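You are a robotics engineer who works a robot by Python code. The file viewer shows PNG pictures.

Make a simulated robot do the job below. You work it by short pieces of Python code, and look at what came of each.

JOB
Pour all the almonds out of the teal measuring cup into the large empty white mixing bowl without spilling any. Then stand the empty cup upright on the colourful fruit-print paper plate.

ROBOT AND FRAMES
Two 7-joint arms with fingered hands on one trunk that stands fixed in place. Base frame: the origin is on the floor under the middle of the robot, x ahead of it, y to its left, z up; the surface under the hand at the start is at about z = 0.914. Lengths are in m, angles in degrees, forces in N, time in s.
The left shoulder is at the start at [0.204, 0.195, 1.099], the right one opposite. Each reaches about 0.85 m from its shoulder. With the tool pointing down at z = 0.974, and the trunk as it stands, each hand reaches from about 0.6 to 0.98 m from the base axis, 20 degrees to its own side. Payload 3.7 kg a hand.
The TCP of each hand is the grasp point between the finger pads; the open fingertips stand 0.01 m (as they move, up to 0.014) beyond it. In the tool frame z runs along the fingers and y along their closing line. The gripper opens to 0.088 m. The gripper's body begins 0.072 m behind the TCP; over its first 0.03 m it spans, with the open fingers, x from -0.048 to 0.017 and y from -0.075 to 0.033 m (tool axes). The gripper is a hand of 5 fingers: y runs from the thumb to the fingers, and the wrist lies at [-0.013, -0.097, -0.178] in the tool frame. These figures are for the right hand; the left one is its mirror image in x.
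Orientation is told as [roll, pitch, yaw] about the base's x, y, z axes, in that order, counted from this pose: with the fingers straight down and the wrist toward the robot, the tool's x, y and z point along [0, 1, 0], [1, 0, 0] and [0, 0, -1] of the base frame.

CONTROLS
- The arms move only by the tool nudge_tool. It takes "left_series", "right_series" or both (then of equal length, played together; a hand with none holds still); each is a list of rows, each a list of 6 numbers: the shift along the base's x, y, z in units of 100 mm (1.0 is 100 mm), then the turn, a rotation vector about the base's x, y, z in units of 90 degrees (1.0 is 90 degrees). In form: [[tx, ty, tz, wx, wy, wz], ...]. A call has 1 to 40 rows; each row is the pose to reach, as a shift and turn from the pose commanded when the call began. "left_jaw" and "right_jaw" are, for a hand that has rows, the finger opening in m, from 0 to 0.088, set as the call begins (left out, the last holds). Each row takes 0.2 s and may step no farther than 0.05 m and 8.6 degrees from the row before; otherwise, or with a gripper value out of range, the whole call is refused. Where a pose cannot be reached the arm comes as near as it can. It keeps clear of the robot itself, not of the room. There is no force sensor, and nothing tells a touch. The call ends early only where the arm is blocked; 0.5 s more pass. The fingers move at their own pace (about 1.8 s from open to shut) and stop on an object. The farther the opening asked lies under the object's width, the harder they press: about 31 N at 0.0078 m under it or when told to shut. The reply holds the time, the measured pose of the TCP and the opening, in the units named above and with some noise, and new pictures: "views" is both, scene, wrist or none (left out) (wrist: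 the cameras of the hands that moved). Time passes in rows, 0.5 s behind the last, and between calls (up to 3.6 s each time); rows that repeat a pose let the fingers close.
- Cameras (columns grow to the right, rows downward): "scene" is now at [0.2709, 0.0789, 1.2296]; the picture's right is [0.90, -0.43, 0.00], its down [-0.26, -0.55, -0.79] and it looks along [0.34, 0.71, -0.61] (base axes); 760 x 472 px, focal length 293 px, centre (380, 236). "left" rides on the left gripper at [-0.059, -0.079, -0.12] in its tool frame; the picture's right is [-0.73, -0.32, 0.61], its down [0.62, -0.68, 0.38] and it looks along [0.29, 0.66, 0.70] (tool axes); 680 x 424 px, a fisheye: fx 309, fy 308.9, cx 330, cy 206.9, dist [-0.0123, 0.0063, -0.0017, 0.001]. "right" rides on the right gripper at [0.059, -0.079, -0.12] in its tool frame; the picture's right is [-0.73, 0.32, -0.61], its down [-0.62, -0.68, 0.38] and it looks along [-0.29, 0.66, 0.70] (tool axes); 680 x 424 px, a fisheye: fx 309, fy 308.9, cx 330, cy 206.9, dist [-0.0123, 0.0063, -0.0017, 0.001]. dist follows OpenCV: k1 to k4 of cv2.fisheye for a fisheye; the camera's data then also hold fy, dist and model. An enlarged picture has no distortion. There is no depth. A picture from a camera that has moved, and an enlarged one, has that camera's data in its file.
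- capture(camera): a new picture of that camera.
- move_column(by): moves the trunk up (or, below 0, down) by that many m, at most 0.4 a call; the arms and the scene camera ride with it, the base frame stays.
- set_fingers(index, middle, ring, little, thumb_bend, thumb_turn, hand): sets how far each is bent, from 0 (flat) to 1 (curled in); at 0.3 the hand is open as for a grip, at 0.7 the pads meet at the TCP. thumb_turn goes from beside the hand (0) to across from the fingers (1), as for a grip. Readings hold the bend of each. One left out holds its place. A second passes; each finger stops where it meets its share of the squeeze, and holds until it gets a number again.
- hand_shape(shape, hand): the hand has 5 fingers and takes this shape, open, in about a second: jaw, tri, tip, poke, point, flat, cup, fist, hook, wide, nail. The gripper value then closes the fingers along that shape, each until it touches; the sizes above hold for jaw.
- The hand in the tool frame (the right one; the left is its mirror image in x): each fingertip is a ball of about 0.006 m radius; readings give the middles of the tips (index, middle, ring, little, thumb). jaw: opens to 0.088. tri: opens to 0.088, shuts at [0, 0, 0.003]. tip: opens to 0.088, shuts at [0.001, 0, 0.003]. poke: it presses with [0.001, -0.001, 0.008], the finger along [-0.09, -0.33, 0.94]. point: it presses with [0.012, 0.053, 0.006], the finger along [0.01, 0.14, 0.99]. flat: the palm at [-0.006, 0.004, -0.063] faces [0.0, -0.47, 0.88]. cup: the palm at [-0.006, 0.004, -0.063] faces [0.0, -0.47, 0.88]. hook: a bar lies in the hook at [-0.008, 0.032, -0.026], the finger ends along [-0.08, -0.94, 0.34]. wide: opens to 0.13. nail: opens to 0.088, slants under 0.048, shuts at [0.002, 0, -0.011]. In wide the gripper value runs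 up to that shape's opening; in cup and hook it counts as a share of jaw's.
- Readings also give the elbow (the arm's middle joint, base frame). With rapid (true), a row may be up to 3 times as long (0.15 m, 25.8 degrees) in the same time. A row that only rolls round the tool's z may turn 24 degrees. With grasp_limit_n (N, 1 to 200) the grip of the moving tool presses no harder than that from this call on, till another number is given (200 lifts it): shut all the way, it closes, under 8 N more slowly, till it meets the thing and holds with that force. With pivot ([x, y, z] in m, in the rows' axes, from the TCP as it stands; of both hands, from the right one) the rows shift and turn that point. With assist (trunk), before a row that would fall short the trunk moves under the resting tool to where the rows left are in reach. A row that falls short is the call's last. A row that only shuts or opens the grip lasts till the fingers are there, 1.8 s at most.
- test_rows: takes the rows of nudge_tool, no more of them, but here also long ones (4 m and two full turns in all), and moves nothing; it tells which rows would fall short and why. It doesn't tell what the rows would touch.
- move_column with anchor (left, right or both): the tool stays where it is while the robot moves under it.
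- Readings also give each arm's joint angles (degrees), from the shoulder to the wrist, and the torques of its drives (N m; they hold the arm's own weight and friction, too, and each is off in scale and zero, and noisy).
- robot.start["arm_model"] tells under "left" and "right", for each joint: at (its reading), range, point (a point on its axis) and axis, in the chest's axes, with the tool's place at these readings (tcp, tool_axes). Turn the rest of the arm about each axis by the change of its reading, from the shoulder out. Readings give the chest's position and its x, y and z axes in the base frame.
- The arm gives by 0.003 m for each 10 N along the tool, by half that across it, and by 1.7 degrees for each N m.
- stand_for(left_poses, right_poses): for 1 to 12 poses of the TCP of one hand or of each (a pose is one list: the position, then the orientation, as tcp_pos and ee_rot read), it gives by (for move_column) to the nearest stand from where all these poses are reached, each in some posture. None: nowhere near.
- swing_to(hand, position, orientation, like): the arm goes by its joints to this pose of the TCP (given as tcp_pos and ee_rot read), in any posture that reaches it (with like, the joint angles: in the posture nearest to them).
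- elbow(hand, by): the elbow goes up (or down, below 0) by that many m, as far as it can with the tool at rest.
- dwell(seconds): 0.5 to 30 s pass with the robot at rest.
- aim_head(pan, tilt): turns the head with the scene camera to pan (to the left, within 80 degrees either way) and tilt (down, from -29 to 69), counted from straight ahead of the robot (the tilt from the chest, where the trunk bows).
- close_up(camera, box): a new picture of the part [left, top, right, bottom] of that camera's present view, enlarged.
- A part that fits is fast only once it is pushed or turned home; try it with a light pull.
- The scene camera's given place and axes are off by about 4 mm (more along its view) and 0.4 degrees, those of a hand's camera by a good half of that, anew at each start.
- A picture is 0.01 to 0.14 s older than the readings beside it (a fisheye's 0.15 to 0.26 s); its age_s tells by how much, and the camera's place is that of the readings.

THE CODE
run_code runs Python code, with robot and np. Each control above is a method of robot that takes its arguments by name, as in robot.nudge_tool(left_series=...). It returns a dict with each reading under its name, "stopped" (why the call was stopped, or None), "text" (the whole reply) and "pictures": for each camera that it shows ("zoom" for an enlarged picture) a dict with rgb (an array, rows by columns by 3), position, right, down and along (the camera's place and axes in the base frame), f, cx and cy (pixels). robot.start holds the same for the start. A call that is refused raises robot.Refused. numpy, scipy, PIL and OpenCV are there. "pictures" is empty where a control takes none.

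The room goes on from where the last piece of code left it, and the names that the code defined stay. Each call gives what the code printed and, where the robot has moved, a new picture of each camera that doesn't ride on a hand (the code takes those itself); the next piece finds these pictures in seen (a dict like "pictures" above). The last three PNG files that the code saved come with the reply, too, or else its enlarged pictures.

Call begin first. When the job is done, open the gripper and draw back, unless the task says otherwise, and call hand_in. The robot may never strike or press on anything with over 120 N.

Request:
begin()

```text
The code runs in /workdir/runs/start0.
time_s: 0.0
left_tcp_pos: [0.2797, 0.4116, 1.2781]
left_ee_rot: [-0.1, 0.0, -0.1]
left_opening: 0.0875
left_shape: jaw
left_bend: [0.3, 0.3, 0.3, 0.3, 0.3, 0.97]
left_fingertips: [[-0.0041, 0.0486, 0.0014], [0.0094, 0.05, 0.0027], [0.0233, 0.0509, -0.0005], [0.0364, 0.0484, -0.0156], [0.0005, -0.05, 0.0012]]
left_joint angles: [101.7, 130.8, -7.5, 108.1, 133.4, -105.5, 9.2]
left_joint torques: [-5.85, 3.38, 3.76, -2.32, -0.18, 0.46, 0.03]
left_elbow: [0.0135, 0.4504, 1.2018]
right_tcp_pos: [0.4271, 0.0627, 1.2809]
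right_ee_rot: [0.0, -0.1, 0.0]
right_opening: 0.0876
right_shape: jaw
right_bend: [0.3, 0.3, 0.3, 0.3, 0.3, 0.97]
right_fingertips: [[0.005, 0.0484, 0.0022], [-0.0081, 0.0501, 0.0035], [-0.023, 0.0502, -0.0004], [-0.0358, 0.0483, -0.0154], [-0.0003, -0.0497, 0.0016]]
right_joint angles: [168.8, 9.9, -63.3, 101.3, -73.1, 115.2, -82.4]
right_joint torques: [8.72, 2.8, 4.08, -4.43, -0.4, 0.02, 0.02]
right_elbow: [0.4213, -0.2255, 1.352]
trunk travel left (down, up): [-0.125, 0.29]
chest position: [0.1874, -0.0008, 1.108]
chest axes: [[0.852, 0.0, -0.5235], [0.0, 1.0, 0.0], [0.5235, 0.0, 0.852]]
head pan, tilt: [64.5, 37.9]
at 0 s; pictures: scene
```

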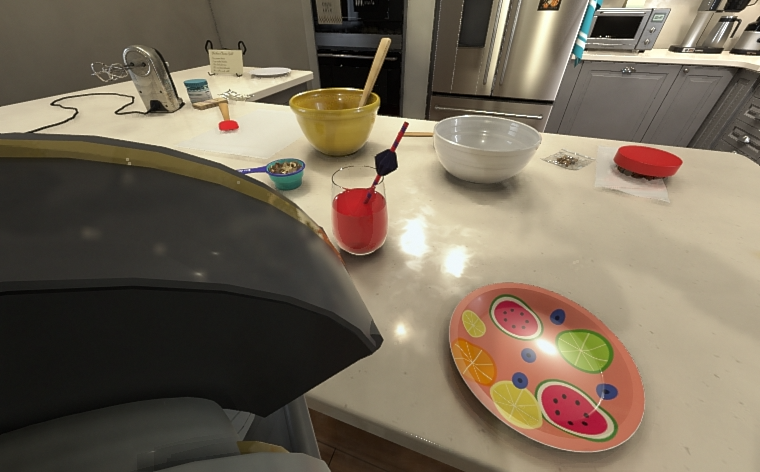

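```python
import json
print({k:v for k,v in robot.start.items() if k not in ('pictures','text')})
p=robot.start['pictures']['scene']
print({k:v for k,v in p.items() if k!='rgb'})
r=robot.close_up(camera='scene', box=[220,130,340,210])
print(r['text'])
print({k:v for k,v in r['pictures']['zoom'].items() if k!='rgb'})
```

```text
{'stopped': None, 'time_s': 0.0, 'left_tcp_pos': [0.2797, 0.4116, 1.2781], 'left_ee_rot': [-0.1, 0.0, -0.1], 'left_opening': 0.0875, 'left_shape': 'jaw', 'left_bend': [0.3, 0.3, 0.3, 0.3, 0.3, 0.97], 'left_fingertips': [[-0.0041, 0.0486, 0.0014], [0.0094, 0.05, 0.0027], [0.0233, 0.0509, -0.0005], [0.0364, 0.0484, -0.0156], [0.0005, -0.05, 0.0012]], 'left_joint angles': [101.7, 130.8, -7.5, 108.1, 133.4, -105.5, 9.2], 'left_joint torques': [-5.85, 3.38, 3.76, -2.32, -0.18, 0.46, 0.03], 'left_elbow': [0.0135, 0.4504, 1.2018], 'right_tcp_pos': [0.4271, 0.0627, 1.2809], 'right_ee_rot': [0.0, -0.1, 0.0], 'right_opening': 0.0876, 'right_shape': 'jaw', 'right_bend': [0.3, 0.3, 0.3, 0.3, 0.3, 0.97], 'right_fingertips': [[0.005, 0.0484, 0.0022], [-0.0081, 0.0501, 0.0035], [-0.023, 0.0502, -0.0004], [-0.0358, 0.0483, -0.0154], [-0.0003, -0.0497, 0.0016]], 'right_joint angles': [168.8, 9.9, -63.3, 101.3, -73.1, 115.2, -82.4], 'right_joint torques': [8.72, 2.8, 4.08, -4.43, -0.4, 0.02, 0.02], 'right_elbow': [0.4213, -0.2255, 1.352], 'trunk travel left (down, up)': [-0.125, 0.29], 'chest position': [0.1874, -0.0008, 1.108], 'chest axes': [[0.852, 0.0, -0.5235], [0.0, 1.0, 0.0], [0.5235, 0.0, 0.852]], 'head pan, tilt': [64.5, 37.9], 'arm_model': {'left': {'at': [101.75, 130.77, -7.48, 108.12, 133.41, -105.47, 9.23], 'range': [[-66.0, 170.0], [-23.0, 147.0], [-147.0, 147.0], [2.0, 144.0], [-164.0, 164.0], [-115.0, 115.0], [-172.0, 172.0]], 'point': [[0.02, 0.125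, 0.0], [0.02, 0.195, 0.0], [-0.0438, 0.2706, -0.0133], [-0.1959, 0.4496, -0.0145], [-0.2054, 0.4568, 0.0876], [-0.1848, 0.4244, 0.2929], [-0.1336, 0.4245, 0.2729]], 'axis': [[0.0, -1.0, 0.0], [-0.2036, 0.0, 0.9791], [0.6393, -0.7573, 0.1329], [0.7617, 0.6475, 0.0254], [-0.0987, 0.1548, -0.983], [-0.0582, -0.987, -0.1496], [-0.9311, -0.0004, 0.3647]], 'slides': [False, False, False, False, False, False, False], 'tcp': [-0.0091, 0.4119, 0.1922], 'tool_axes': [[-0.0003, 1.0, 0.0002], [0.8516, 0.0002, 0.5241], [0.5241, 0.0003, -0.8516]]}, 'right': {'at': [168.84, 9.89, -63.32, 101.29, -73.07, 115.16, -82.38], 'range': [[-66.0, 170.0], [-23.0, 147.0], [-147.0, 147.0], [2.0, 144.0], [-164.0, 164.0], [-115.0, 115.0], [-172.0, 172.0]], 'point': [[0.02, -0.125, 0.0], [0.02, -0.195, 0.0], [0.039, -0.2121, 0.0965], [0.0712, -0.2257, 0.3288], [0.0311, -0.1375, 0.3629], [-0.0609, 0.0499, 0.372], [-0.0097, 0.0499, 0.3519]], 'axis': [[0.0, -1.0, 0.0], [0.9811, 0.0, -0.1936], [0.1907, -0.1717, 0.9665], [-0.8916, -0.4423, 0.0974], [-0.4402, 0.8969, 0.0437], [-0.3617, -0.1326, -0.9228], [0.931, 0.0006, -0.365]], 'slides': [False, False, False, False, False, False, False], 'tcp': [0.1148, 0.0626, 0.2713], 'tool_axes': [[-0.0006, 1.0, 0.0002], [0.8518, 0.0004, 0.5239], [0.5239, 0.0005, -0.8518]]}}}
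{'position': array([0.2709, 0.0789, 1.2296]), 'right': array([ 0.9028, -0.4301,  0.    ]), 'down': array([-0.2642, -0.5546, -0.789 ]), 'along': array([ 0.3393,  0.7123, -0.6143]), 'f': 293.3, 'cx': 380.0, 'cy': 236.0, 'age_s': 0.023}
5.90 times; it has an f, cx and cy of its own
{'position': array([0.2709, 0.0789, 1.2296]), 'right': array([ 0.9028, -0.4301,  0.    ]), 'down': array([-0.2642, -0.5546, -0.789 ]), 'along': array([ 0.3393,  0.7123, -0.6143]), 'f': 1730.6, 'cx': 970.0, 'cy': 625.4, 'age_s': 0.023}
at 0 s; pictures: 002_zoom.png
```

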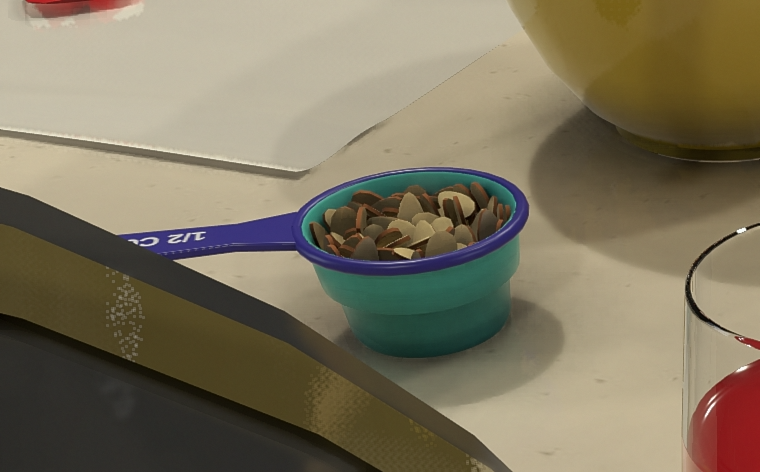

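```python
from PIL import Image
import cv2
from scipy.spatial.transform import Rotation as Rot
def ray(p,u,v):
    if 'dist' in p and p.get('dist') is not None:
        K=np.array([[p['f'],0,p['cx']],[0,p.get('fy',p['f']),p['cy']],[0,0,1.]])
        xy=cv2.fisheye.undistortPoints(np.array([[[u,v]]],float),K,np.array(p['dist'],float))[0,0]
        x,y=xy
    else:
        x=(u-p['cx'])/p['f']; y=(v-p['cy'])/p['f']
    d=np.array(p['right'])*x+np.array(p['down'])*y+np.array(p['along'])
    return d/np.linalg.norm(d)
def hit(p,u,v,z=0.914):
    d=ray(p,u,v); o=np.array(p['position'])
    return o+d*(z-o[2])/d[2]
def proj(p,P):
    P=np.atleast_2d(P)-np.array(p['position'])
    c=np.stack([P@np.array(p['right']),P@np.array(p['down']),P@np.array(p['along'])],1)
    if 'dist' in p and p.get('dist') is not None:
        r=np.hypot(c[:,0],c[:,1]); th=np.arctan2(r,c[:,2]); k=p['dist']
        td=th*(1+k[0]*th**2+k[1]*th**4+k[2]*th**6+k[3]*th**8)
        return np.stack([p['cx']+p['f']*td*c[:,0]/r, p['cy']+p.get('fy',p['f'])*td*c[:,1]/r],1)
    return np.stack([p['cx']+p['f']*c[:,0]/c[:,2],p['cy']+p['f']*c[:,1]/c[:,2]],1)
def save(p,name,s=1):
    im=Image.fromarray(p['rgb'] if isinstance(p,dict) else p)
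    if s!=1: im=im.resize((int(im.width*s),int(im.height*s)),Image.LANCZOS)
    im.save(name)
S0=robot.start['pictures']['scene']
for n,(u,v,z) in dict(cupbase=(288,183,.914),cuptop=(285,166,.96),glass=(360,243,.914),white=(485,172,.914),whitetop=(487,130,1.02),yellow=(337,148,.914),plate=(545,362,.92),edge1=(310,405,.914),edge2=(470,470,.914),red=(645,175,.914)).items():
    print(n,hit(S0,u,v,z).round(3))
L0=robot.capture(camera='left')['pictures']['left']; R0=robot.capture(camera='right')['pictures']['right']
print({k:v for k,v in L0.items() if k!='rgb'})
save(L0,'l.png'); save(R0,'r.png')
```

```text
cupbase [0.34  0.713 0.914]
cuptop [0.34  0.702 0.96 ]
glass [0.406 0.442 0.914]
white [0.785 0.564 0.914]
whitetop [0.757 0.56  1.02 ]
yellow [0.51  0.866 0.914]
plate [0.509 0.154 0.92 ]
edge1 [0.263 0.225 0.914]
edge2 [0.374 0.114 0.914]
red [1.119 0.387 0.914]
{'position': array([0.2009, 0.3522, 1.3976]), 'right': array([-0.3224, -0.726 , -0.6075]), 'down': array([-0.6809,  0.6237, -0.384 ]), 'along': array([ 0.6576,  0.2898, -0.6954]), 'f': 309.0, 'cx': 330.0, 'cy': 206.9, 'fy': 308.9, 'dist': array([-0.0123,  0.0063, -0.0017,  0.001 ]), 'model': 'fisheye', 'age_s': 0.199}
at 0 s; pictures: l.png, r.png
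```

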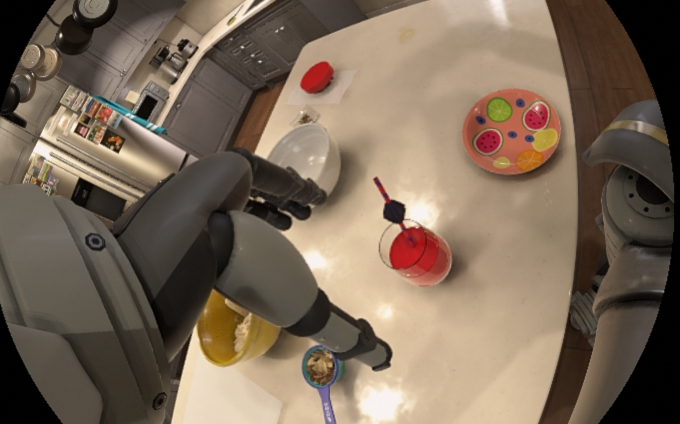

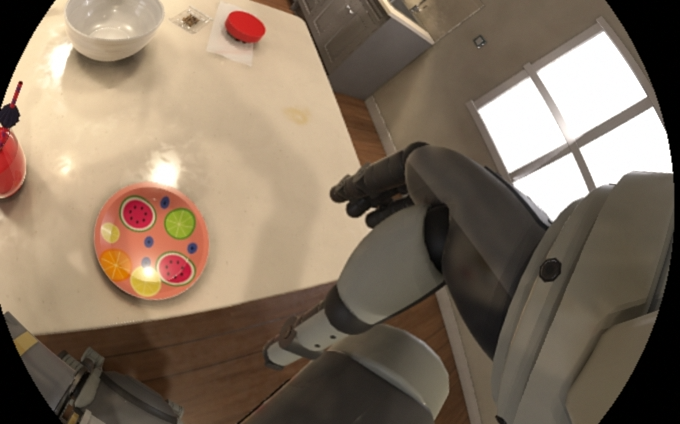

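```python
Z1=robot.close_up(camera='left', box=[270,330,380,424])['pictures']['zoom']
print({k:v for k,v in Z1.items() if k!='rgb'}, Z1['rgb'].shape)
Z2=robot.close_up(camera='scene', box=[400,90,570,200])['pictures']['zoom']
Z3=robot.close_up(camera='scene', box=[270,110,470,270])['pictures']['zoom']
save(Z1,'a.png');save(Z2,'b.png');save(Z3,'c.png')
```

```text
{'position': array([0.2009, 0.3522, 1.3976]), 'right': array([-0.3224, -0.726 , -0.6075]), 'down': array([-0.6809,  0.6237, -0.384 ]), 'along': array([ 0.6576,  0.2898, -0.6954]), 'f': 1526.6, 'cx': 370.9, 'cy': -644.0, 'age_s': 0.199} (680, 680, 3)
at 0 s; pictures: a.png, b.png, c.png
```

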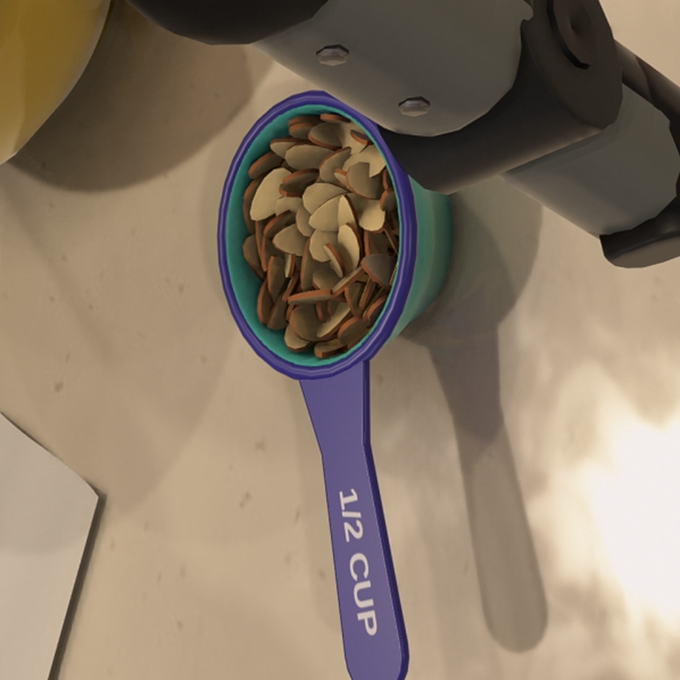

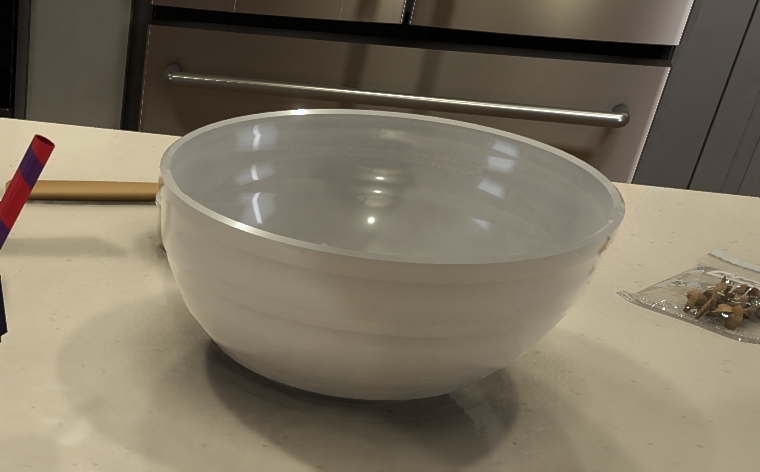

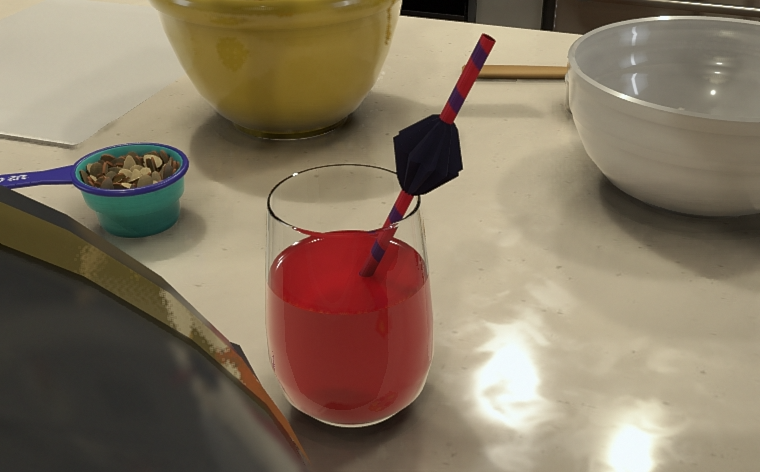

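```python
from scipy.optimize import least_squares
Z0=dict(S0); Z0.update(f=1730.6,cx=970.0,cy=625.4)
def fitcircle(obs,c0,r0,fixz=None):
    def res(x):
        z=x[2] if fixz is None else fixz
        out=[]
        th=np.linspace(0,2*np.pi,720)
        C=np.stack([x[0]+x[3]*np.cos(th),x[1]+x[3]*np.sin(th),z+0*th],1)
        for p,pts in obs:
            uv=proj(p,C)
            for (u,v) in pts:
                d=np.hypot(uv[:,0]-u,uv[:,1]-v); i=np.argmin(d)
                j=(i+1)%719; k=(i-1)%719
                t=uv[j]-uv[k]; t/=np.linalg.norm(t)
                e=np.array([u,v])-uv[i]
                out.append((t[0]*e[1]-t[1]*e[0])/p['f']*1000)
        if fixz is not None: out.append((x[2]-fixz)*1000)
        return out
    s=least_squares(res,list(c0)+[r0],diff_step=1e-4)
    return s.x.round(4),np.round(s.fun,1)
cupobs=[(Z0,[(293,232),(529,207),(420,168),(400,274),(340,184),(480,174),(330,267),(480,254)]),(Z1,[(218,225),(315,91),(416,220),(312,379),(245,130),(245,325),(385,335)])]
print(fitcircle(cupobs,[.34,.70,.96],.04))
print('base',fitcircle([(Z0,[(348,325),(380,351),(425,357),(470,348),(505,325)])],[.34,.71,.914],.03,fixz=.914))
for z in (0.955,0.96,0.965):
    print(z,'handle',[hit(Z1,u,v,z).round(3) for u,v in [(300,381),(364,366),(322,452),(365,447),(345,665),(405,660)]], hit(Z0,200,238,z).round(3), hit(Z1,352,505,z).round(3))
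print(Z2['rgb'].shape,Z2['f'],Z2['cx'],Z2['cy'])
bowlobs=[(Z2,[(160,172),(625,205),(340,110),(420,264),(220,121),(520,136),(240,233),(560,252)]),(L0,[(315,123),(333,140),(335,165),(329,188),(292,129),(275,147)])]
print(fitcircle(bowlobs,[.76,.56,1.02],.12))
bowlobs=[(Z2,[(160,172),(625,205),(340,110),(420,264),(220,121),(520,136),(240,233),(560,252)]),(R0,[(65,10),(80,33),(110,41),(145,32),(163,10)])]
print(fitcircle(bowlobs,[.76,.56,1.02],.12))
pl=[(S0,[(448,330),(520,282),(600,322),(646,405),(580,451),(490,411)]),(L0,[(462,132),(510,89),(561,130),(513,175)]),(R0,[(94,240),(148,184),(209,240),(155,300)])]
print(fitcircle(pl,[.5,.15,.93],.11))
gl=[(Z3,[(267,200),(345,164),(345,236),(300,170)]),(L0,[(379,245),(400,220),(398,271)])]
print(fitcircle(gl,[.4,.44,1.03],.035))
```

```text
(array([0.3369, 0.6762, 0.9686, 0.0401]), array([-2.1,  2.5,  3. ,  2.3,  3. ,  1.7,  0.7,  1.3,  0.2, -4.2,  0.5,
        1. ,  0.8, -2.7, -0.1]))
base (array([0.3412, 0.7084, 0.914 , 0.0308]), array([ 0.3, -1.2,  0.7,  0.8, -0.5,  0. ]))
0.955 handle [array([0.304, 0.707, 0.955]), array([0.298, 0.682, 0.955]), array([0.284, 0.706, 0.955]), array([0.28 , 0.69 , 0.955]), array([0.235, 0.717, 0.955]), array([0.23 , 0.696, 0.955])] [0.269 0.724 0.955] [0.268 0.7   0.955]
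0.96 handle [array([0.303, 0.703, 0.96 ]), array([0.297, 0.678, 0.96 ]), array([0.283, 0.702, 0.96 ]), array([0.279, 0.686, 0.96 ]), array([0.235, 0.713, 0.96 ]), array([0.23 , 0.692, 0.96 ])] [0.269 0.712 0.96 ] [0.268 0.696 0.96 ]
0.965 handle [array([0.302, 0.699, 0.965]), array([0.296, 0.675, 0.965]), array([0.282, 0.698, 0.965]), array([0.278, 0.682, 0.965]), array([0.235, 0.709, 0.965]), array([0.23 , 0.689, 0.965])] [0.269 0.7   0.965] [0.267 0.692 0.965]
(472, 760, 3) 1258.6 -70.5 626.5
(array([0.7089, 0.5243, 1.0339, 0.1054]), array([-16.1,   9.5,   2.7,  -2.2,  -0.4,   5.6,  -4.5,  -0.7, -15.9,
       -17.2,   9.2,  31.9,   0.9,   2.7]))
(array([0.7281, 0.5362, 1.0288, 0.1051]), array([-0.6,  5.6,  2.3,  3. ,  1.9,  3.1,  3.6,  2. , -2.8,  0.2,  2.8,
       -7.9, -6.6]))
(array([0.4996, 0.166 , 0.9392, 0.0948]), array([ -3.1,   4.5,  -1.3,  11.1,  -1. ,  -3.4,   1.6,  -9.7,  -4. ,
         9.2,   5.6, -10.5, -11.7,  -0.8]))
(array([0.4008, 0.431 , 1.0424, 0.0352]), array([-4.9,  3.5,  1.6,  2.9, -2.9, -0.1,  3.7]))
at 0 s; pictures: none, as the robot has not moved
```

```python
ims=[]
for pan,tilt in [(70,-25),(0,-25),(-60,10),(30,15)]:
    r=robot.aim_head(pan=pan,tilt=tilt); ims.append(r['pictures']['scene'])
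    print(r['head pan, tilt'], ims[-1]['position'], ims[-1]['along'])
save(np.vstack([np.hstack([ims[0]['rgb'],ims[1]['rgb']]),np.hstack([ims[3]['rgb'],ims[2]['rgb']])]),'a.png')
```

```text
[70.0, -25.0] [0.2581 0.0678 1.3271] [0.3106 0.8514 0.4226]
[0.1, -25.0] [3.0550e-01 1.0000e-04 1.3271e+00] [0.9063 0.0015 0.4226]
[-29.1, -8.1] [ 0.3092 -0.0422  1.3035] [ 0.8652 -0.4814  0.1407]
[30.0, 15.0] [0.3153 0.0473 1.2665] [ 0.837   0.4825 -0.2582]
at 7 s; pictures: scene, a.png
```

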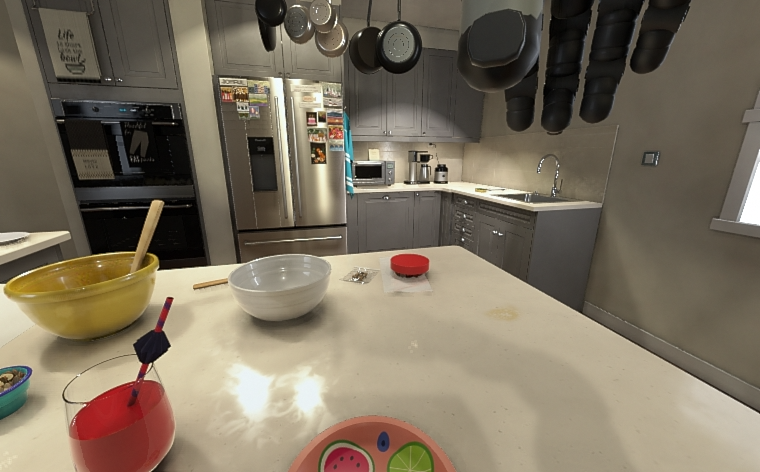

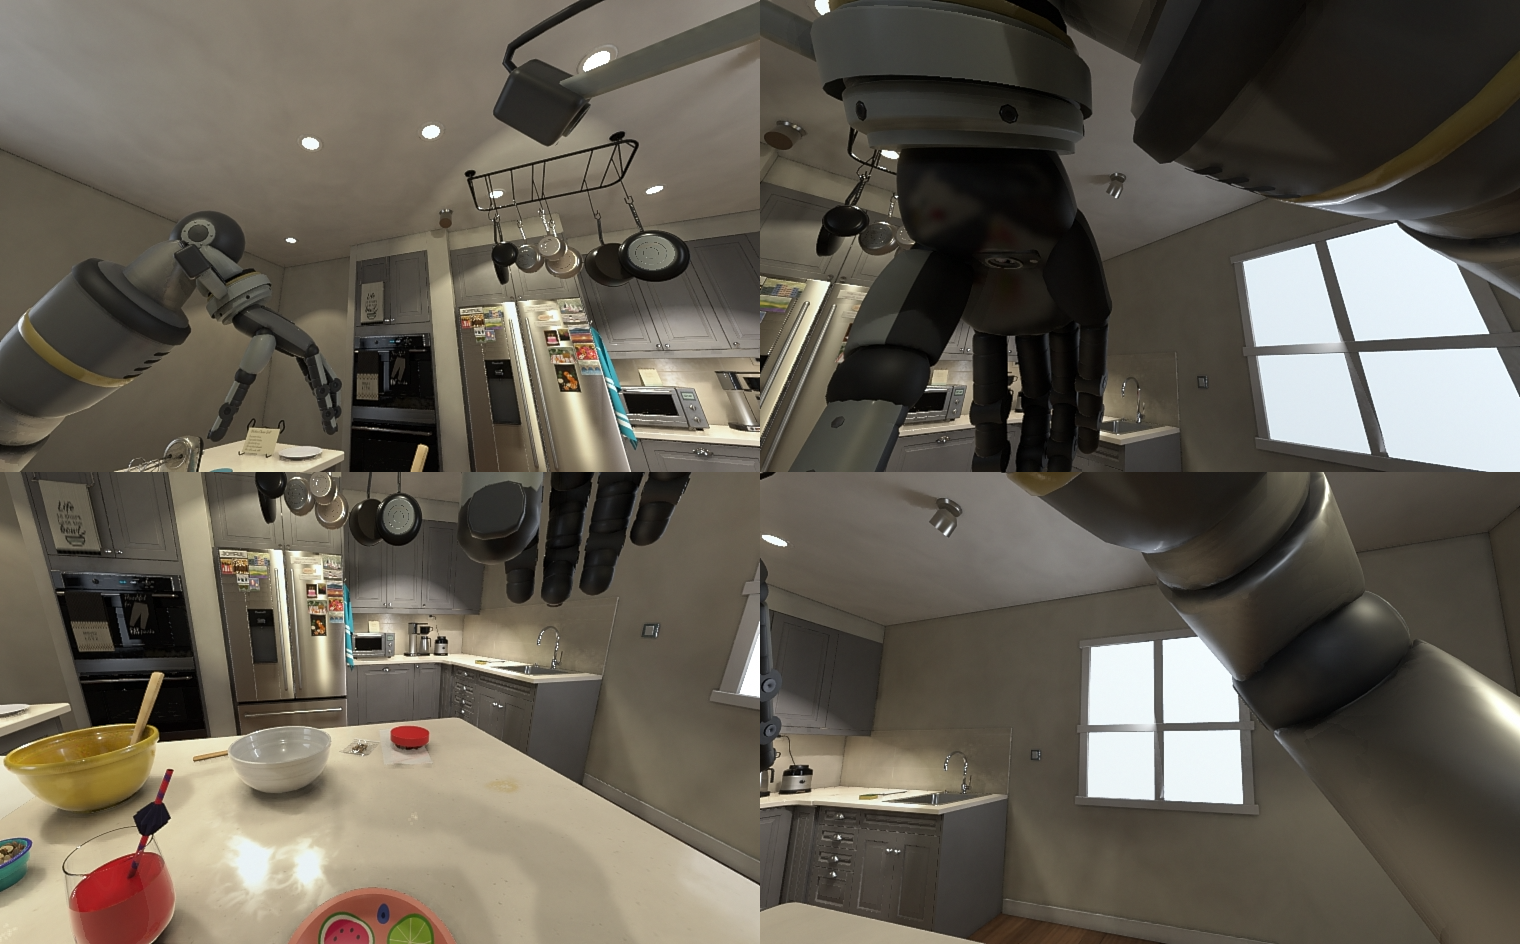

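```python
R00=np.array([[0,1,0],[1,0,0],[0,0,-1.]]).T
def e2R(e): return Rot.from_euler('xyz',e,degrees=True).as_matrix()@R00
def R2e(R): return Rot.from_matrix(R@R00.T).as_euler('xyz',degrees=True)
ST=dict(robot.start)
def upd(r):
    ST.update({k:v for k,v in r.items() if k not in('pictures','text')})
    return r
def pose(h='left'): return np.array(ST[h+'_tcp_pos']),e2R(ST[h+'_ee_rot'])
def show(h='left'):
    print('stopped',ST.get('stopped'),'t',ST['time_s'],h,ST[h+'_tcp_pos'],ST[h+'_ee_rot'],'open',ST[h+'_opening'],'q',ST[h+'_joint angles'],'elbow',ST[h+'_elbow'],'chest',ST['chest position'])
def rows_to(p0,R0,p1,R1,step=0.025,ang=5,ease=True,n=None):
    dp=np.array(p1)-p0; rv=Rot.from_matrix(R1@R0.T).as_rotvec(degrees=True)
    k=1.5 if ease else 1
    if n is None: n=int(max(1,np.ceil(k*max(np.linalg.norm(dp)/step,np.linalg.norm(rv)/ang))))
    out=[]
    for i in range(1,n+1):
        s=i/n
        if ease: s=s*s*(3-2*s)
        out.append([float(x) for x in list(dp*s*10)+list(rv*s/90)])
    return out
p,R=pose('right')
rows=rows_to(p,R,[0.55,-0.30,1.22],R,step=0.04)
t=robot.test_rows(right_series=rows); print(t['text'])
```

```text
every row is in reach
right fingertips at the last pose, as now bent (base frame): [[0.599, -0.295, 1.218], [0.6, -0.309, 1.217], [0.6, -0.323, 1.22], [0.598, -0.336, 1.236], [0.5, -0.3, 1.219]]
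at 7 s; pictures: scene
```

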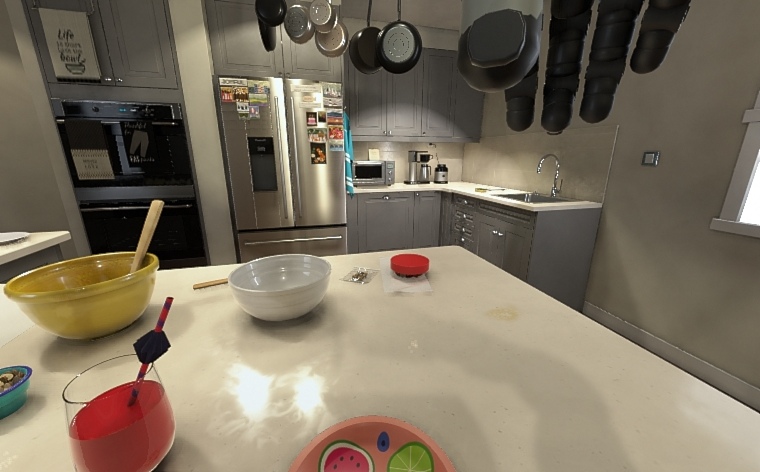

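```python
S1=seen['scene']
upd(robot.nudge_tool(right_series=rows)); show('right')
r=upd(robot.move_column(by=0.15)); print(r['text'])
r=upd(robot.aim_head(pan=55,tilt=38)); S2=r['pictures']['scene']; print({k:v for k,v in S2.items() if k!='rgb'})
```

```text
stopped None t 9.8 right [0.5499, -0.3007, 1.2187] [0.1, -0.1, 0.1] open 0.0876 q [149.1, 67.7, -61.0, 112.3, -85.9, 109.5, -135.7] elbow [0.3332, -0.4911, 1.1773] chest [0.191, 0.0006, 1.1065]
time_s: 12.2
left_tcp_pos: [0.282, 0.4121, 1.4274]
left_ee_rot: [0.2, 0.1, 0.1]
left_opening: 0.0875
left_shape: jaw
left_bend: [0.3, 0.3, 0.3, 0.3, 0.3, 0.97]
left_fingertips: [[-0.0041, 0.0486, 0.0014], [0.0094, 0.05, 0.0027], [0.0233, 0.0509, -0.0005], [0.0364, 0.0484, -0.0156], [0.0005, -0.05, 0.0012]]
left_joint angles: [56.0, 116.5, 5.8, 106.8, 120.7, -99.5, 17.8]
left_joint torques: [0.61, 7.22, 5.44, -2.7, -0.12, 0.37, -0.04]
left_elbow: [-0.0105, 0.4902, 1.3748]
right_tcp_pos: [0.5531, -0.2998, 1.3675]
right_ee_rot: [0.2, 0.4, 0.1]
right_opening: 0.0876
right_shape: jaw
right_bend: [0.3, 0.3, 0.3, 0.3, 0.3, 0.97]
right_fingertips: [[0.005, 0.0484, 0.0022], [-0.0081, 0.0501, 0.0035], [-0.023, 0.0502, -0.0004], [-0.0358, 0.0483, -0.0154], [-0.0003, -0.0497, 0.0016]]
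right_joint angles: [110.8, 54.0, -55.7, 92.6, -102.6, 105.9, -147.2]
right_joint torques: [13.13, -2.92, 5.7, 0.43, -0.12, -0.42, 0.04]
right_elbow: [0.2889, -0.4488, 1.3285]
trunk travel left (down, up): [-0.275, 0.14]
chest position: [0.0658, -0.0006, 1.2574]
chest axes: [[0.9933, 0.0, -0.1152], [0.0, 1.0, 0.0001], [0.1152, -0.0001, 0.9933]]
head pan, tilt: [30.0, 15.0]
{'position': array([0.1323, 0.0715, 1.3919]), 'right': array([ 8.190e-01, -5.738e-01, -1.000e-04]), 'down': array([-0.3537, -0.5047, -0.7875]), 'along': array([ 0.4519,  0.645 , -0.6163]), 'f': 293.3, 'cx': 380.0, 'cy': 236.0, 'age_s': 0.048}
at 14 s; pictures: scene
```

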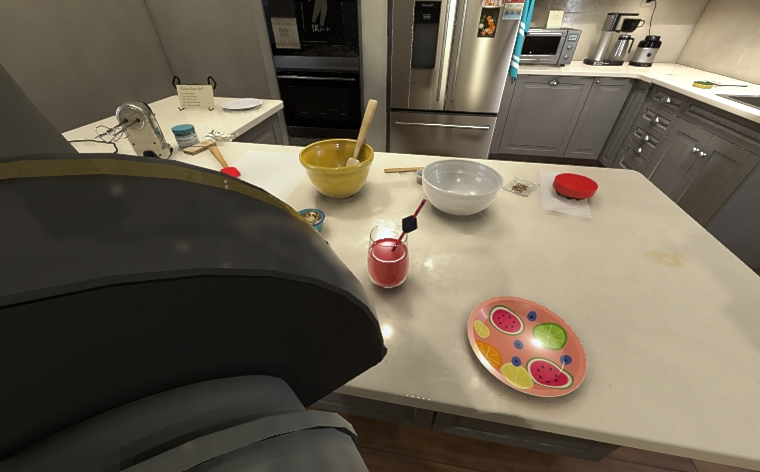

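```python
AM=robot.start['arm_model']
def chest(): return np.array(ST['chest position']),np.array(ST['chest axes']).T
def fk(q,h='left',ch=None):
    m=AM[h]; c,C=ch if ch is not None else chest()
    Rr=np.eye(3); t=np.zeros(3); pts=[]
    for i in range(7):
        a=np.array(m['axis'][i]); a=a/np.linalg.norm(a); pt=np.array(m['point'][i])
        pts.append(c+C@(Rr@pt+t))
        Ri=Rot.from_rotvec(a*np.radians(q[i]-m['at'][i])).as_matrix()
        t=Rr@(pt-Ri@pt)+t; Rr=Rr@Ri
    return c+C@(Rr@np.array(m['tcp'])+t), C@Rr@np.array(m['tool_axes']).T, np.array(pts)
p,R,pts=fk(ST['left_joint angles']); print(p,R2e(R),pts.round(3))
def ik(p,R,q0,h='left',ch=None,w=0.0005,elb=None):
    rg=np.array(AM[h]['range']); q0=np.clip(np.array(q0,float),rg[:,0]+1.1,rg[:,1]-1.1)
    def res(q):
        pp,RR,pts=fk(q,h,ch)
        o=list((pp-p)*100)+list(Rot.from_matrix(RR@R.T).as_rotvec()*20)+list((q-q0)*w)
        if elb is not None: o.append((pts[3][2]-elb)*1.0)
        return o
    s=least_squares(res,q0,bounds=(rg[:,0]+1,rg[:,1]-1),max_nfev=60)
    return s.x,np.linalg.norm(s.fun[:6])
def tri(obs):
    A=np.zeros((3,3)); b=np.zeros(3)
    for p,u,v in obs:
        d=ray(p,u,v); M=np.eye(3)-np.outer(d,d); A+=M; b+=M@np.array(p['position'])
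    X=np.linalg.solve(A,b)
    return X.round(4),[ (proj(p,X)[0]-[u,v]).round(1).tolist() for p,u,v in obs]
print('straw top',tri([(S0,406,123),(S1,170,298),(S2,424,200),(L0,376,179),(R0,20,83)]))
print('spoon top',tri([(S0,387,39),(S1,158,201),(S2,373,100)]))
print('yellow',fitcircle([(S0,[(289,102),(381,103),(335,88),(335,112)]),(S1,[(4,290),(158,260),(80,257),(80,289)]),(S2,[(299,154),(374,153),(335,139),(337,168)])],[.5,.85,1.03],.12))
print('white',fitcircle([(S0,[(433,127),(541,137),(480,114),(488,149)]),(S1,[(228,277),(331,267),(280,254),(283,289)]),(S2,[(422,170),(503,180),(460,158),(465,194)]),(R0,[(65,10),(80,33),(110,41),(145,32),(163,10)])],[.73,.54,1.03],.11))
print('berry',tri([(S0,558,316),(S1,384,441),(S2,532,316),(L0,481,120),(R0,165,202)]))
print('berry mid',tri([(S0,528,355),(S2,519,345),(L0,513,134),(R0,149,242)]))
```

```text
[0.27995836 0.4118227  1.42786873] [ 0.17206447 -0.09100269  0.09333174] [[ 0.084  0.125  1.256]
 [ 0.084  0.195  1.256]
 [ 0.05   0.284  1.284]
 [-0.012  0.491  1.376]
 [ 0.047  0.487  1.46 ]
 [ 0.183  0.424  1.606]
 [ 0.216  0.424  1.562]]
straw top (array([0.4555, 0.3972, 1.1169]), [[-1.7, 1.5], [-0.5, -0.5], [-0.6, 1.3], [-0.6, -2.6], [0.4, -1.8]])
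spoon top (array([0.6615, 0.8637, 1.1674]), [[-0.9, 0.3], [1.0, -1.0], [0.0, 0.6]])
yellow (array([0.5051, 0.8266, 1.0515, 0.1123]), array([-2.7,  5.7,  4.9, -0.4,  2.4, -3.9,  0.6,  5.3, -2.8, -2.3,  1.9,
       -5.2]))
white (array([0.728 , 0.5366, 1.0316, 0.1055]), array([ 0.6,  0.2,  3.8,  1. , -5. ,  6. ,  0.5,  3.2,  5.2,  0.4,  7.3,
       -5.8, -3.9,  3.5,  6.6, -4.8, -8.4]))
berry (array([0.5666, 0.1896, 0.9247]), [[-2.5, 0.9], [-2.3, -0.8], [-1.3, 1.0], [-0.1, -1.7], [2.5, -0.8]])
berry mid (array([0.4951, 0.1691, 0.9226]), [[-2.2, -0.4], [-2.0, 0.1], [0.3, -1.2], [2.0, -0.6]])
at 14 s; pictures: none, as the robot has not moved
```

```python
def Rg(al,th):
    a,t=np.radians([al,th]); f=np.array([np.cos(a),np.sin(a),0]); l=np.array([-np.sin(a),np.cos(a),0]); u=np.array([0,0,1.])
    z=np.cos(t)*f-np.sin(t)*u; return np.stack([np.cross(l,z),l,z],1)
def az(a): return np.array([np.cos(np.radians(a)),np.sin(np.radians(a)),0])
def tiltR(pa,phi): return Rot.from_rotvec(az(pa+90)*np.radians(phi)).as_matrix()
np.set_printoptions(suppress=True,linewidth=160,precision=4)
qc=np.array(ST['left_joint angles'])
CUP=np.array([0.338,0.685,0.95]); BOWL=np.array([0.728,0.537,1.031]); PLATE=np.array([0.497,0.166,0.955])
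for al in (-30,-10,10):
    for q0 in (qc,[20,60,0,90,0,0,0]):
        q,e=ik(CUP,Rg(al,50),q0); pts=fk(q)[2]; print('grasp',al,q.round(0),round(e,2),'elbow',pts[3].round(2),'wrist',pts[5].round(2))
for al in (-90,-70,-50,-30,-10):
  for beta in (0,):
    q=np.array([20,60,0,90,90,-40,0.])
    print('pour',al,beta)
    for phi in (0,25,50,75,100,125,150):
        T=tiltR(al+beta,phi); lip=BOWL+[0,0,0.03]-0.02*az(al+beta)
        tcp=lip-T@(0.04*az(al+beta)+[0,0,0.016])
        q,e=ik(tcp,T@Rg(al,50),q); pts=fk(q)[2]; print('   ',phi,q.round(0),round(e,2),'elbow',pts[3].round(2),'wrist',pts[5].round(2))
for al in (-130,-110,-90,-70,-50,-30):
    q,e=ik(PLATE,Rg(al,50),[20,60,0,90,90,-40,0.]); pts=fk(q)[2]; print('place',al,q.round(0),round(e,2),'elbow',pts[3].round(2),'wrist',pts[5].round(2))
```

```text
grasp -30 [ 22. 108. -82.  86.  83.  26.  85.] 0.0 elbow [0.07 0.52 1.33] wrist [0.18 0.66 1.08]
grasp -30 [-15.  37.  62.  86.  65. -61.  19.] 0.0 elbow [0.01 0.42 1.02] wrist [0.18 0.66 1.08]
grasp -10 [  99.  117. -123.   98.   24.  -20.  127.] 0.0 elbow [-0.04  0.5   1.23] wrist [0.2  0.61 1.08]
grasp -10 [-12.  30.  61.  98.  40. -60.  46.] 0.0 elbow [0.01 0.38 0.99] wrist [0.2  0.61 1.08]
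grasp 10 [  82.  110. -113.  105.   13.  -42.  161.] 0.0 elbow [-0.01  0.52  1.27] wrist [0.23 0.57 1.08]
grasp 10 [  9.  17.  65. 105.   9. -69.  51.] 0.0 elbow [0.11 0.32 0.95] wrist [0.23 0.57 1.08]
pour -90 0
    0 [ 81.  46. -32.  11.  93. -64. -32.] 8.55 elbow [0.33 0.42 1.22] wrist [0.55 0.63 1.18]
    25 [ 88.  43. -40.  11.  78. -59. -37.] 5.38 elbow [0.34 0.41 1.24] wrist [0.58 0.61 1.23]
    50 [ 92.  39. -47.  11.  63. -54. -37.] 1.83 elbow [0.36 0.39 1.25] wrist [0.61 0.56 1.25]
    75 [ 84.  45. -57.  40.  40. -55. -15.] 0.0 elbow [0.33 0.41 1.22] wrist [0.63 0.49 1.25]
    100 [ 79.  47. -65.  56.  13. -60.   0.] 0.0 elbow [0.32 0.42 1.19] wrist [0.63 0.42 1.2 ]
    125 [ 76.  45. -74.  58. -11. -65.   9.] 0.0 elbow [0.33 0.41 1.17] wrist [0.63 0.37 1.13]
    150 [ 74.  39. -86.  48. -33. -70.  16.] 0.0 elbow [0.34 0.38 1.15] wrist [0.63 0.36 1.05]
pour -70 0
    0 [ 80.  46. -31.  11.  90. -58. -19.] 3.58 elbow [0.32 0.43 1.21] wrist [0.54 0.64 1.17]
    25 [ 88.  43. -41.  11.  71. -57. -17.] 1.58 elbow [0.34 0.41 1.24] wrist [0.58 0.6  1.23]
    50 [ 91.  40. -55.  19.  53. -58.  -6.] 0.0 elbow [0.35 0.39 1.25] wrist [0.62 0.54 1.26]
    75 [ 89.  41. -67.  35.  33. -65.   8.] 0.0 elbow [0.35 0.39 1.23] wrist [0.65 0.46 1.25]
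    100 [ 88.  35. -79.  35.  16. -70.  12.] 0.0 elbow [0.37 0.36 1.22] wrist [0.68 0.39 1.2 ]
    125 [ 85.  23. -91.  19.   2. -69.  14.] 0.0 elbow [0.4  0.3  1.19] wrist [0.69 0.35 1.13]
    150 [ 78.  18. -98.  11. -15. -69.  15.] 1.54 elbow [0.39 0.27 1.15] wrist [0.68 0.33 1.05]
pour -50 0
    0 [ 61.  51. -15.  39.  70. -54.  16.] 0.0 elbow [0.28 0.45 1.15] wrist [0.54 0.62 1.17]
    25 [ 71.  50. -29.  43.  48. -63.  24.] 0.0 elbow [0.3  0.44 1.18] wrist [0.58 0.57 1.23]
    50 [ 82.  43. -43.  36.  30. -72.  23.] 0.0 elbow [0.34 0.41 1.21] wrist [0.63 0.5  1.26]
    75 [ 93.  27. -60.  11.  17. -68.  18.] 0.35 elbow [0.39 0.32 1.25] wrist [0.68 0.44 1.25]
    100 [ 90.  21. -67.  11.   2. -73.  17.] 2.33 elbow [0.4  0.29 1.23] wrist [0.7  0.38 1.2 ]
    125 [ 85.  18. -74.  11. -11. -76.  12.] 4.38 elbow [0.4  0.27 1.2 ] wrist [0.7  0.34 1.14]
    150 [ 79.  17. -80.  11. -24. -77.   5.] 6.15 elbow [0.4  0.26 1.16] wrist [0.69 0.32 1.07]
pour -30 0
    0 [ 43.  50.  -4.  67.  39. -56.  59.] 0.0 elbow [0.24 0.45 1.1 ] wrist [0.52 0.55 1.17]
    25 [ 61.  47. -18.  59.  26. -76.  52.] 0.0 elbow [0.29 0.43 1.14] wrist [0.57 0.51 1.23]
    50 [ 81.  37. -33.  36.  11. -84.  41.] 0.0 elbow [0.36 0.38 1.2 ] wrist [0.65 0.47 1.26]
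    75 [ 92.  24. -43.  11.  -4. -80.  33.] 2.47 elbow [0.4  0.31 1.25] wrist [0.69 0.42 1.25]
    100 [ 89.  20. -50.  11. -14. -85.  24.] 6.02 elbow [0.4  0.29 1.23] wrist [0.7  0.37 1.21]
    125 [ 84.  17. -57.  11. -24. -86.  12.] 9.0 elbow [0.41 0.27 1.2 ] wrist [0.7  0.33 1.15]
    150 [ 78.  16. -64.  11. -35. -85.  -2.] 10.94 elbow [0.4  0.26 1.17] wrist [0.69 0.32 1.08]
pour -10 0
    0 [ 40.  45.  -4.  79.  14. -69.  88.] 0.0 elbow [0.24 0.43 1.07] wrist [0.53 0.47 1.17]
    25 [ 60.  42. -16.  64.  10. -88.  72.] 0.0 elbow [0.31 0.41 1.13] wrist [0.59 0.46 1.23]
    50 [ 88.  28. -30.  20.  -3. -88.  57.] 0.0 elbow [0.38 0.34 1.24] wrist [0.67 0.45 1.26]
    75 [ 92.  23. -36.  11. -11. -91.  47.] 4.99 elbow [0.4  0.31 1.25] wrist [0.69 0.41 1.25]
    100 [ 89.  19. -42.  11. -19. -95.  33.] 9.8 elbow [0.4  0.29 1.24] wrist [0.7  0.37 1.22]
    125 [ 85.  17. -49.  11. -28. -96.  15.] 13.64 elbow [0.41 0.27 1.21] wrist [0.7  0.34 1.17]
    150 [ 79.  16. -57.  11. -39. -94.  -6.] 15.78 elbow [0.4  0.26 1.17] wrist [0.69 0.32 1.09]
place -130 [ 32.  45. -25.  97.  95. -72.  -6.] 0.0 elbow [0.21 0.42 1.05] wrist [0.5  0.32 1.08]
place -110 [ 22.  50. -22. 109.  83. -56.  16.] 0.0 elbow [0.17 0.44 1.05] wrist [0.45 0.32 1.08]
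place -90 [ 10.  43. -11. 120.  56. -56.  41.] 0.0 elbow [0.13 0.42 1.01] wrist [0.4  0.29 1.08]
place -70 [  6.  39. -13. 128.  28. -60.  70.] 0.0 elbow [0.11 0.4  0.99] wrist [0.36 0.25 1.08]
place -50 [  3.  22. -12. 133.   3. -74.  78.] 0.0 elbow [0.09 0.31 0.94] wrist [0.34 0.2  1.08]
place -30 [  2.   5. -14. 132. -23. -82.  83.] 0.0 elbow [0.09 0.22 0.92] wrist [0.34 0.14 1.08]
at 14 s; pictures: none, as the robot has not moved
```

```python
p,R=pose()
p1=np.array([0.338,0.685,1.17]); R1=Rg(-10,50)
rows=rows_to(p,R,p1,R1,step=0.03,ang=6); print(len(rows))
print(robot.test_rows(left_series=rows)['text'])
q=np.array(ST['left_joint angles'])
for rw in rows[::3]+rows[-1:]:
    q,e=ik(p+np.array(rw[:3])/10,Rot.from_rotvec(np.array(rw[3:])*90,degrees=True).as_matrix()@R,q); pts=fk(q)[2]; print(q.round(0),round(e,2),pts[3].round(2),pts[5].round(2))
```

```text
22
every row is in reach
left fingertips at the last pose, as now bent (base frame): [[0.352, 0.733, 1.173], [0.342, 0.736, 1.163], [0.329, 0.738, 1.156], [0.309, 0.739, 1.16], [0.33, 0.636, 1.17]]
[ 57. 116.   5. 107. 120. -99.  18.] 0.0 [-0.01  0.49  1.37] [0.18 0.42 1.6 ]
[ 67. 115.  -6. 110. 116. -97.  22.] 0.0 [-0.02  0.5   1.35] [0.18 0.44 1.58]
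[ 79. 121. -27. 113. 111. -86.  26.] 0.0 [-0.06  0.49  1.33] [0.17 0.48 1.53]
[ 85. 127. -45. 115. 104. -72.  35.] 0.0 [-0.09  0.47  1.31] [0.17 0.52 1.47]
[ 87. 129. -60. 114.  94. -60.  49.] 0.0 [-0.1   0.47  1.3 ] [0.18 0.55 1.41]
[ 88. 129. -71. 111.  83. -51.  65.] 0.0 [-0.1   0.47  1.29] [0.18 0.58 1.35]
[ 89. 126. -78. 108.  75. -46.  79.] 0.0 [-0.09  0.48  1.28] [0.19 0.6  1.31]
[ 90. 125. -80. 106.  71. -45.  84.] 0.0 [-0.08  0.48  1.28] [0.2  0.61 1.3 ]
[ 90. 125. -80. 106.  71. -45.  84.] 0.0 [-0.08  0.48  1.28] [0.2  0.61 1.3 ]
at 14 s; pictures: scene
```

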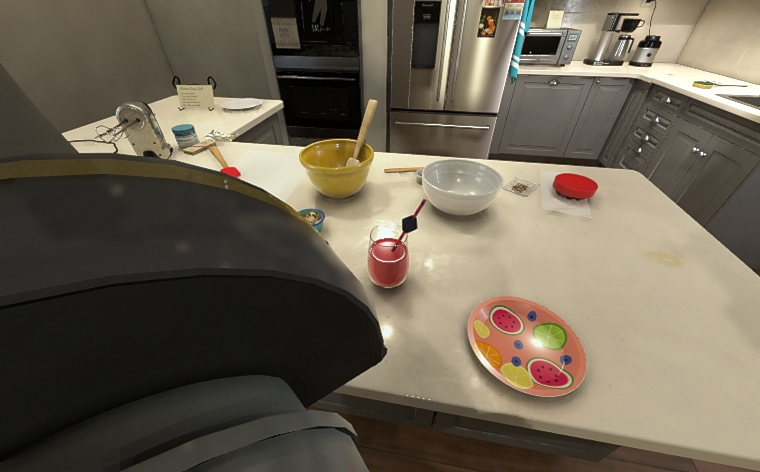

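```python
r=upd(robot.nudge_tool(left_series=rows)); show()
L1=robot.capture(camera='left')['pictures']['left']; save(L1,'l.png',1.5)
def zoomat(cam,P,pic,hw=60):
    u,v=proj(pic,P)[0]; H,W=pic['rgb'].shape[:2]
    b=[int(max(0,u-hw)),int(max(0,v-hw)),int(min(W,u+hw)),int(min(H,v+hw))]
    return robot.close_up(camera=cam,box=b)['pictures']['zoom']
print(proj(L1,CUP))
ZL1=zoomat('left',CUP,L1,70); save(ZL1,'a.png')
```

```text
stopped None t 18.3 left [0.3381, 0.6863, 1.1697] [-40.0, -0.3, 79.9] open 0.0875 q [94.2, 124.7, -82.1, 105.8, 70.3, -47.2, 82.9] elbow [-0.0828, 0.4854, 1.2681] chest [0.0643, -0.0007, 1.2599]
[[335.0857 370.6277]]
at 18 s; pictures: scene, l.png, a.png
```

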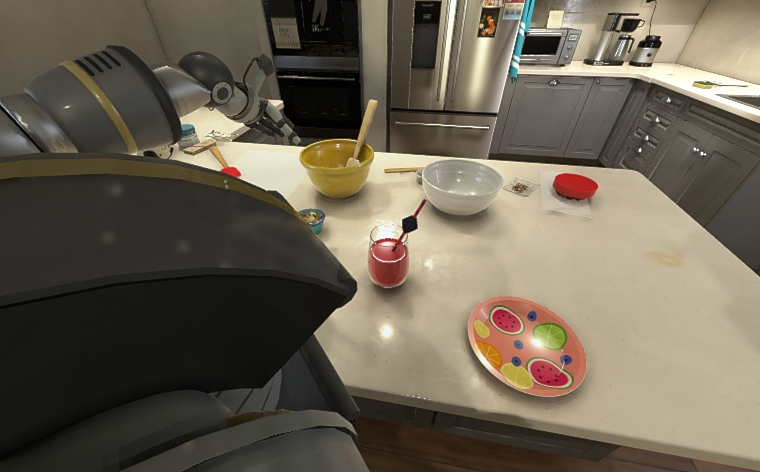

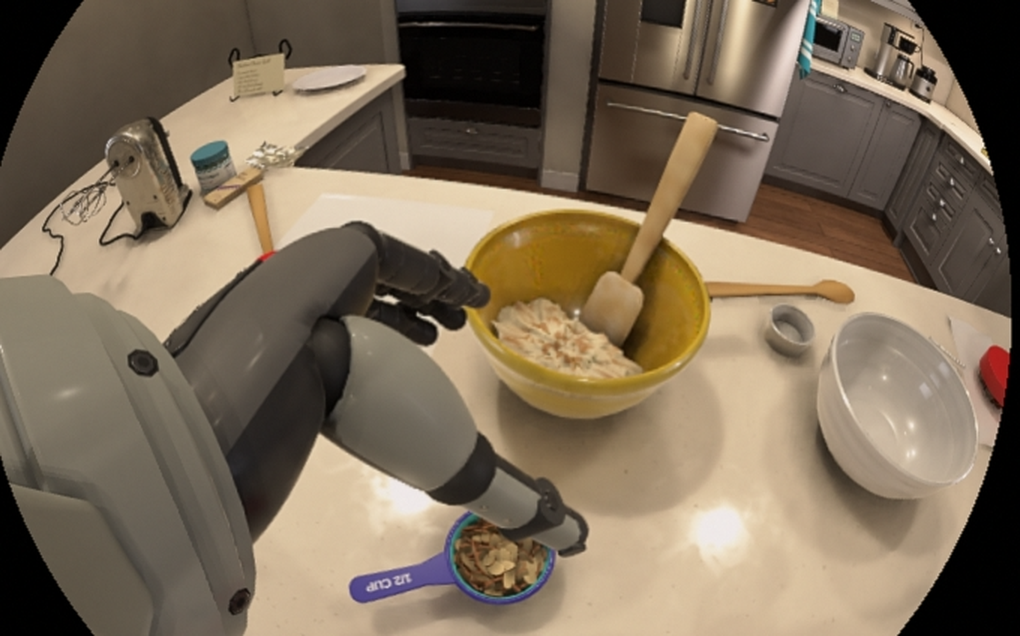

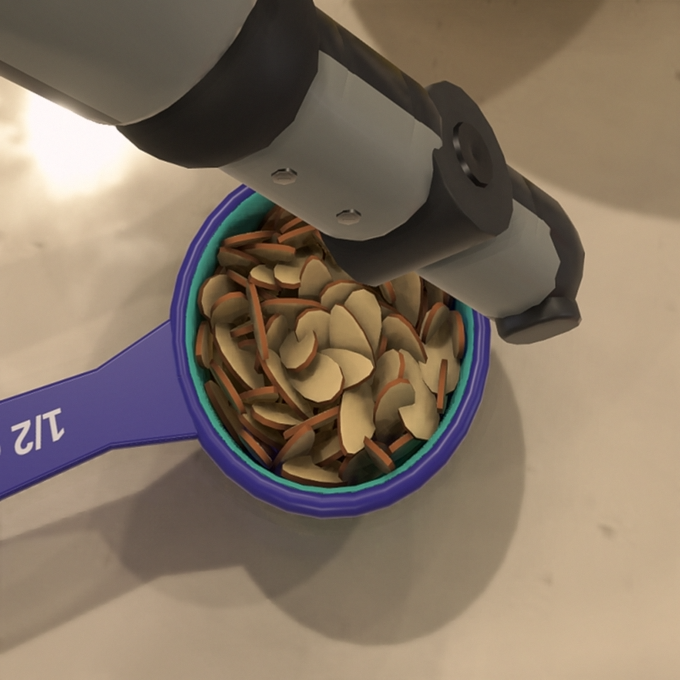

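```python
for sh in ('tri','wide'):
    r=upd(robot.hand_shape(shape=sh,hand='left')); print(sh,r['left_opening'],r['left_bend'],r['left_fingertips'])
def go(p1,R1=None,step=0.025,ang=5,h='left',n=None,hold=0,**kw):
    p,R=CMD[h]
    if R1 is None: R1=R
    rows=rows_to(p,R,np.array(p1,float),R1,step,ang,n=n); rows+= [rows[-1]]*hold
    r=upd(robot.nudge_tool(**{h+'_series':rows},**kw))
    if r['stopped']: CMD[h]=pose(h)
    else: CMD[h]=(np.array(p1,float),R1)
    show(h); return r
CMD={'left':(p1,R1),'right':pose('right')}
go([0.30,0.585,1.13])
L2=robot.capture(camera='left')['pictures']['left']; save(L2,'l.png',1.5)
ZL2=zoomat('left',CUP+[-0.03,0,0],L2,85); save(ZL2,'a.png')
```

```text
tri 0.0864 [0.31, 0.3, 0.93, 0.92, 0.3, 0.97] [[-0.0069, 0.0484, 0.0015], [0.0064, 0.0503, 0.0031], [0.0219, -0.0057, -0.0434], [0.031, -0.0069, -0.0471], [0.0005, -0.05, 0.0012]]
wide 0.1281 [0.14, 0.16, 0.21, 0.13, 0.0, 1.0] [[-0.0051, 0.069, -0.0111], [0.0091, 0.0697, -0.0101], [0.0248, 0.0609, -0.0089], [0.0393, 0.0584, -0.0236], [0.001, -0.0706, -0.0113]]
stopped None t 22.0 left [0.2995, 0.5858, 1.1308] [-40.0, -0.3, 79.9] open 0.13 q [98.1, 137.1, -90.2, 130.1, 55.4, -49.3, 99.3] elbow [-0.1411, 0.4438, 1.2499] chest [0.0627, 0.0005, 1.2599]
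at 22 s; pictures: scene, l.png, a.png
```

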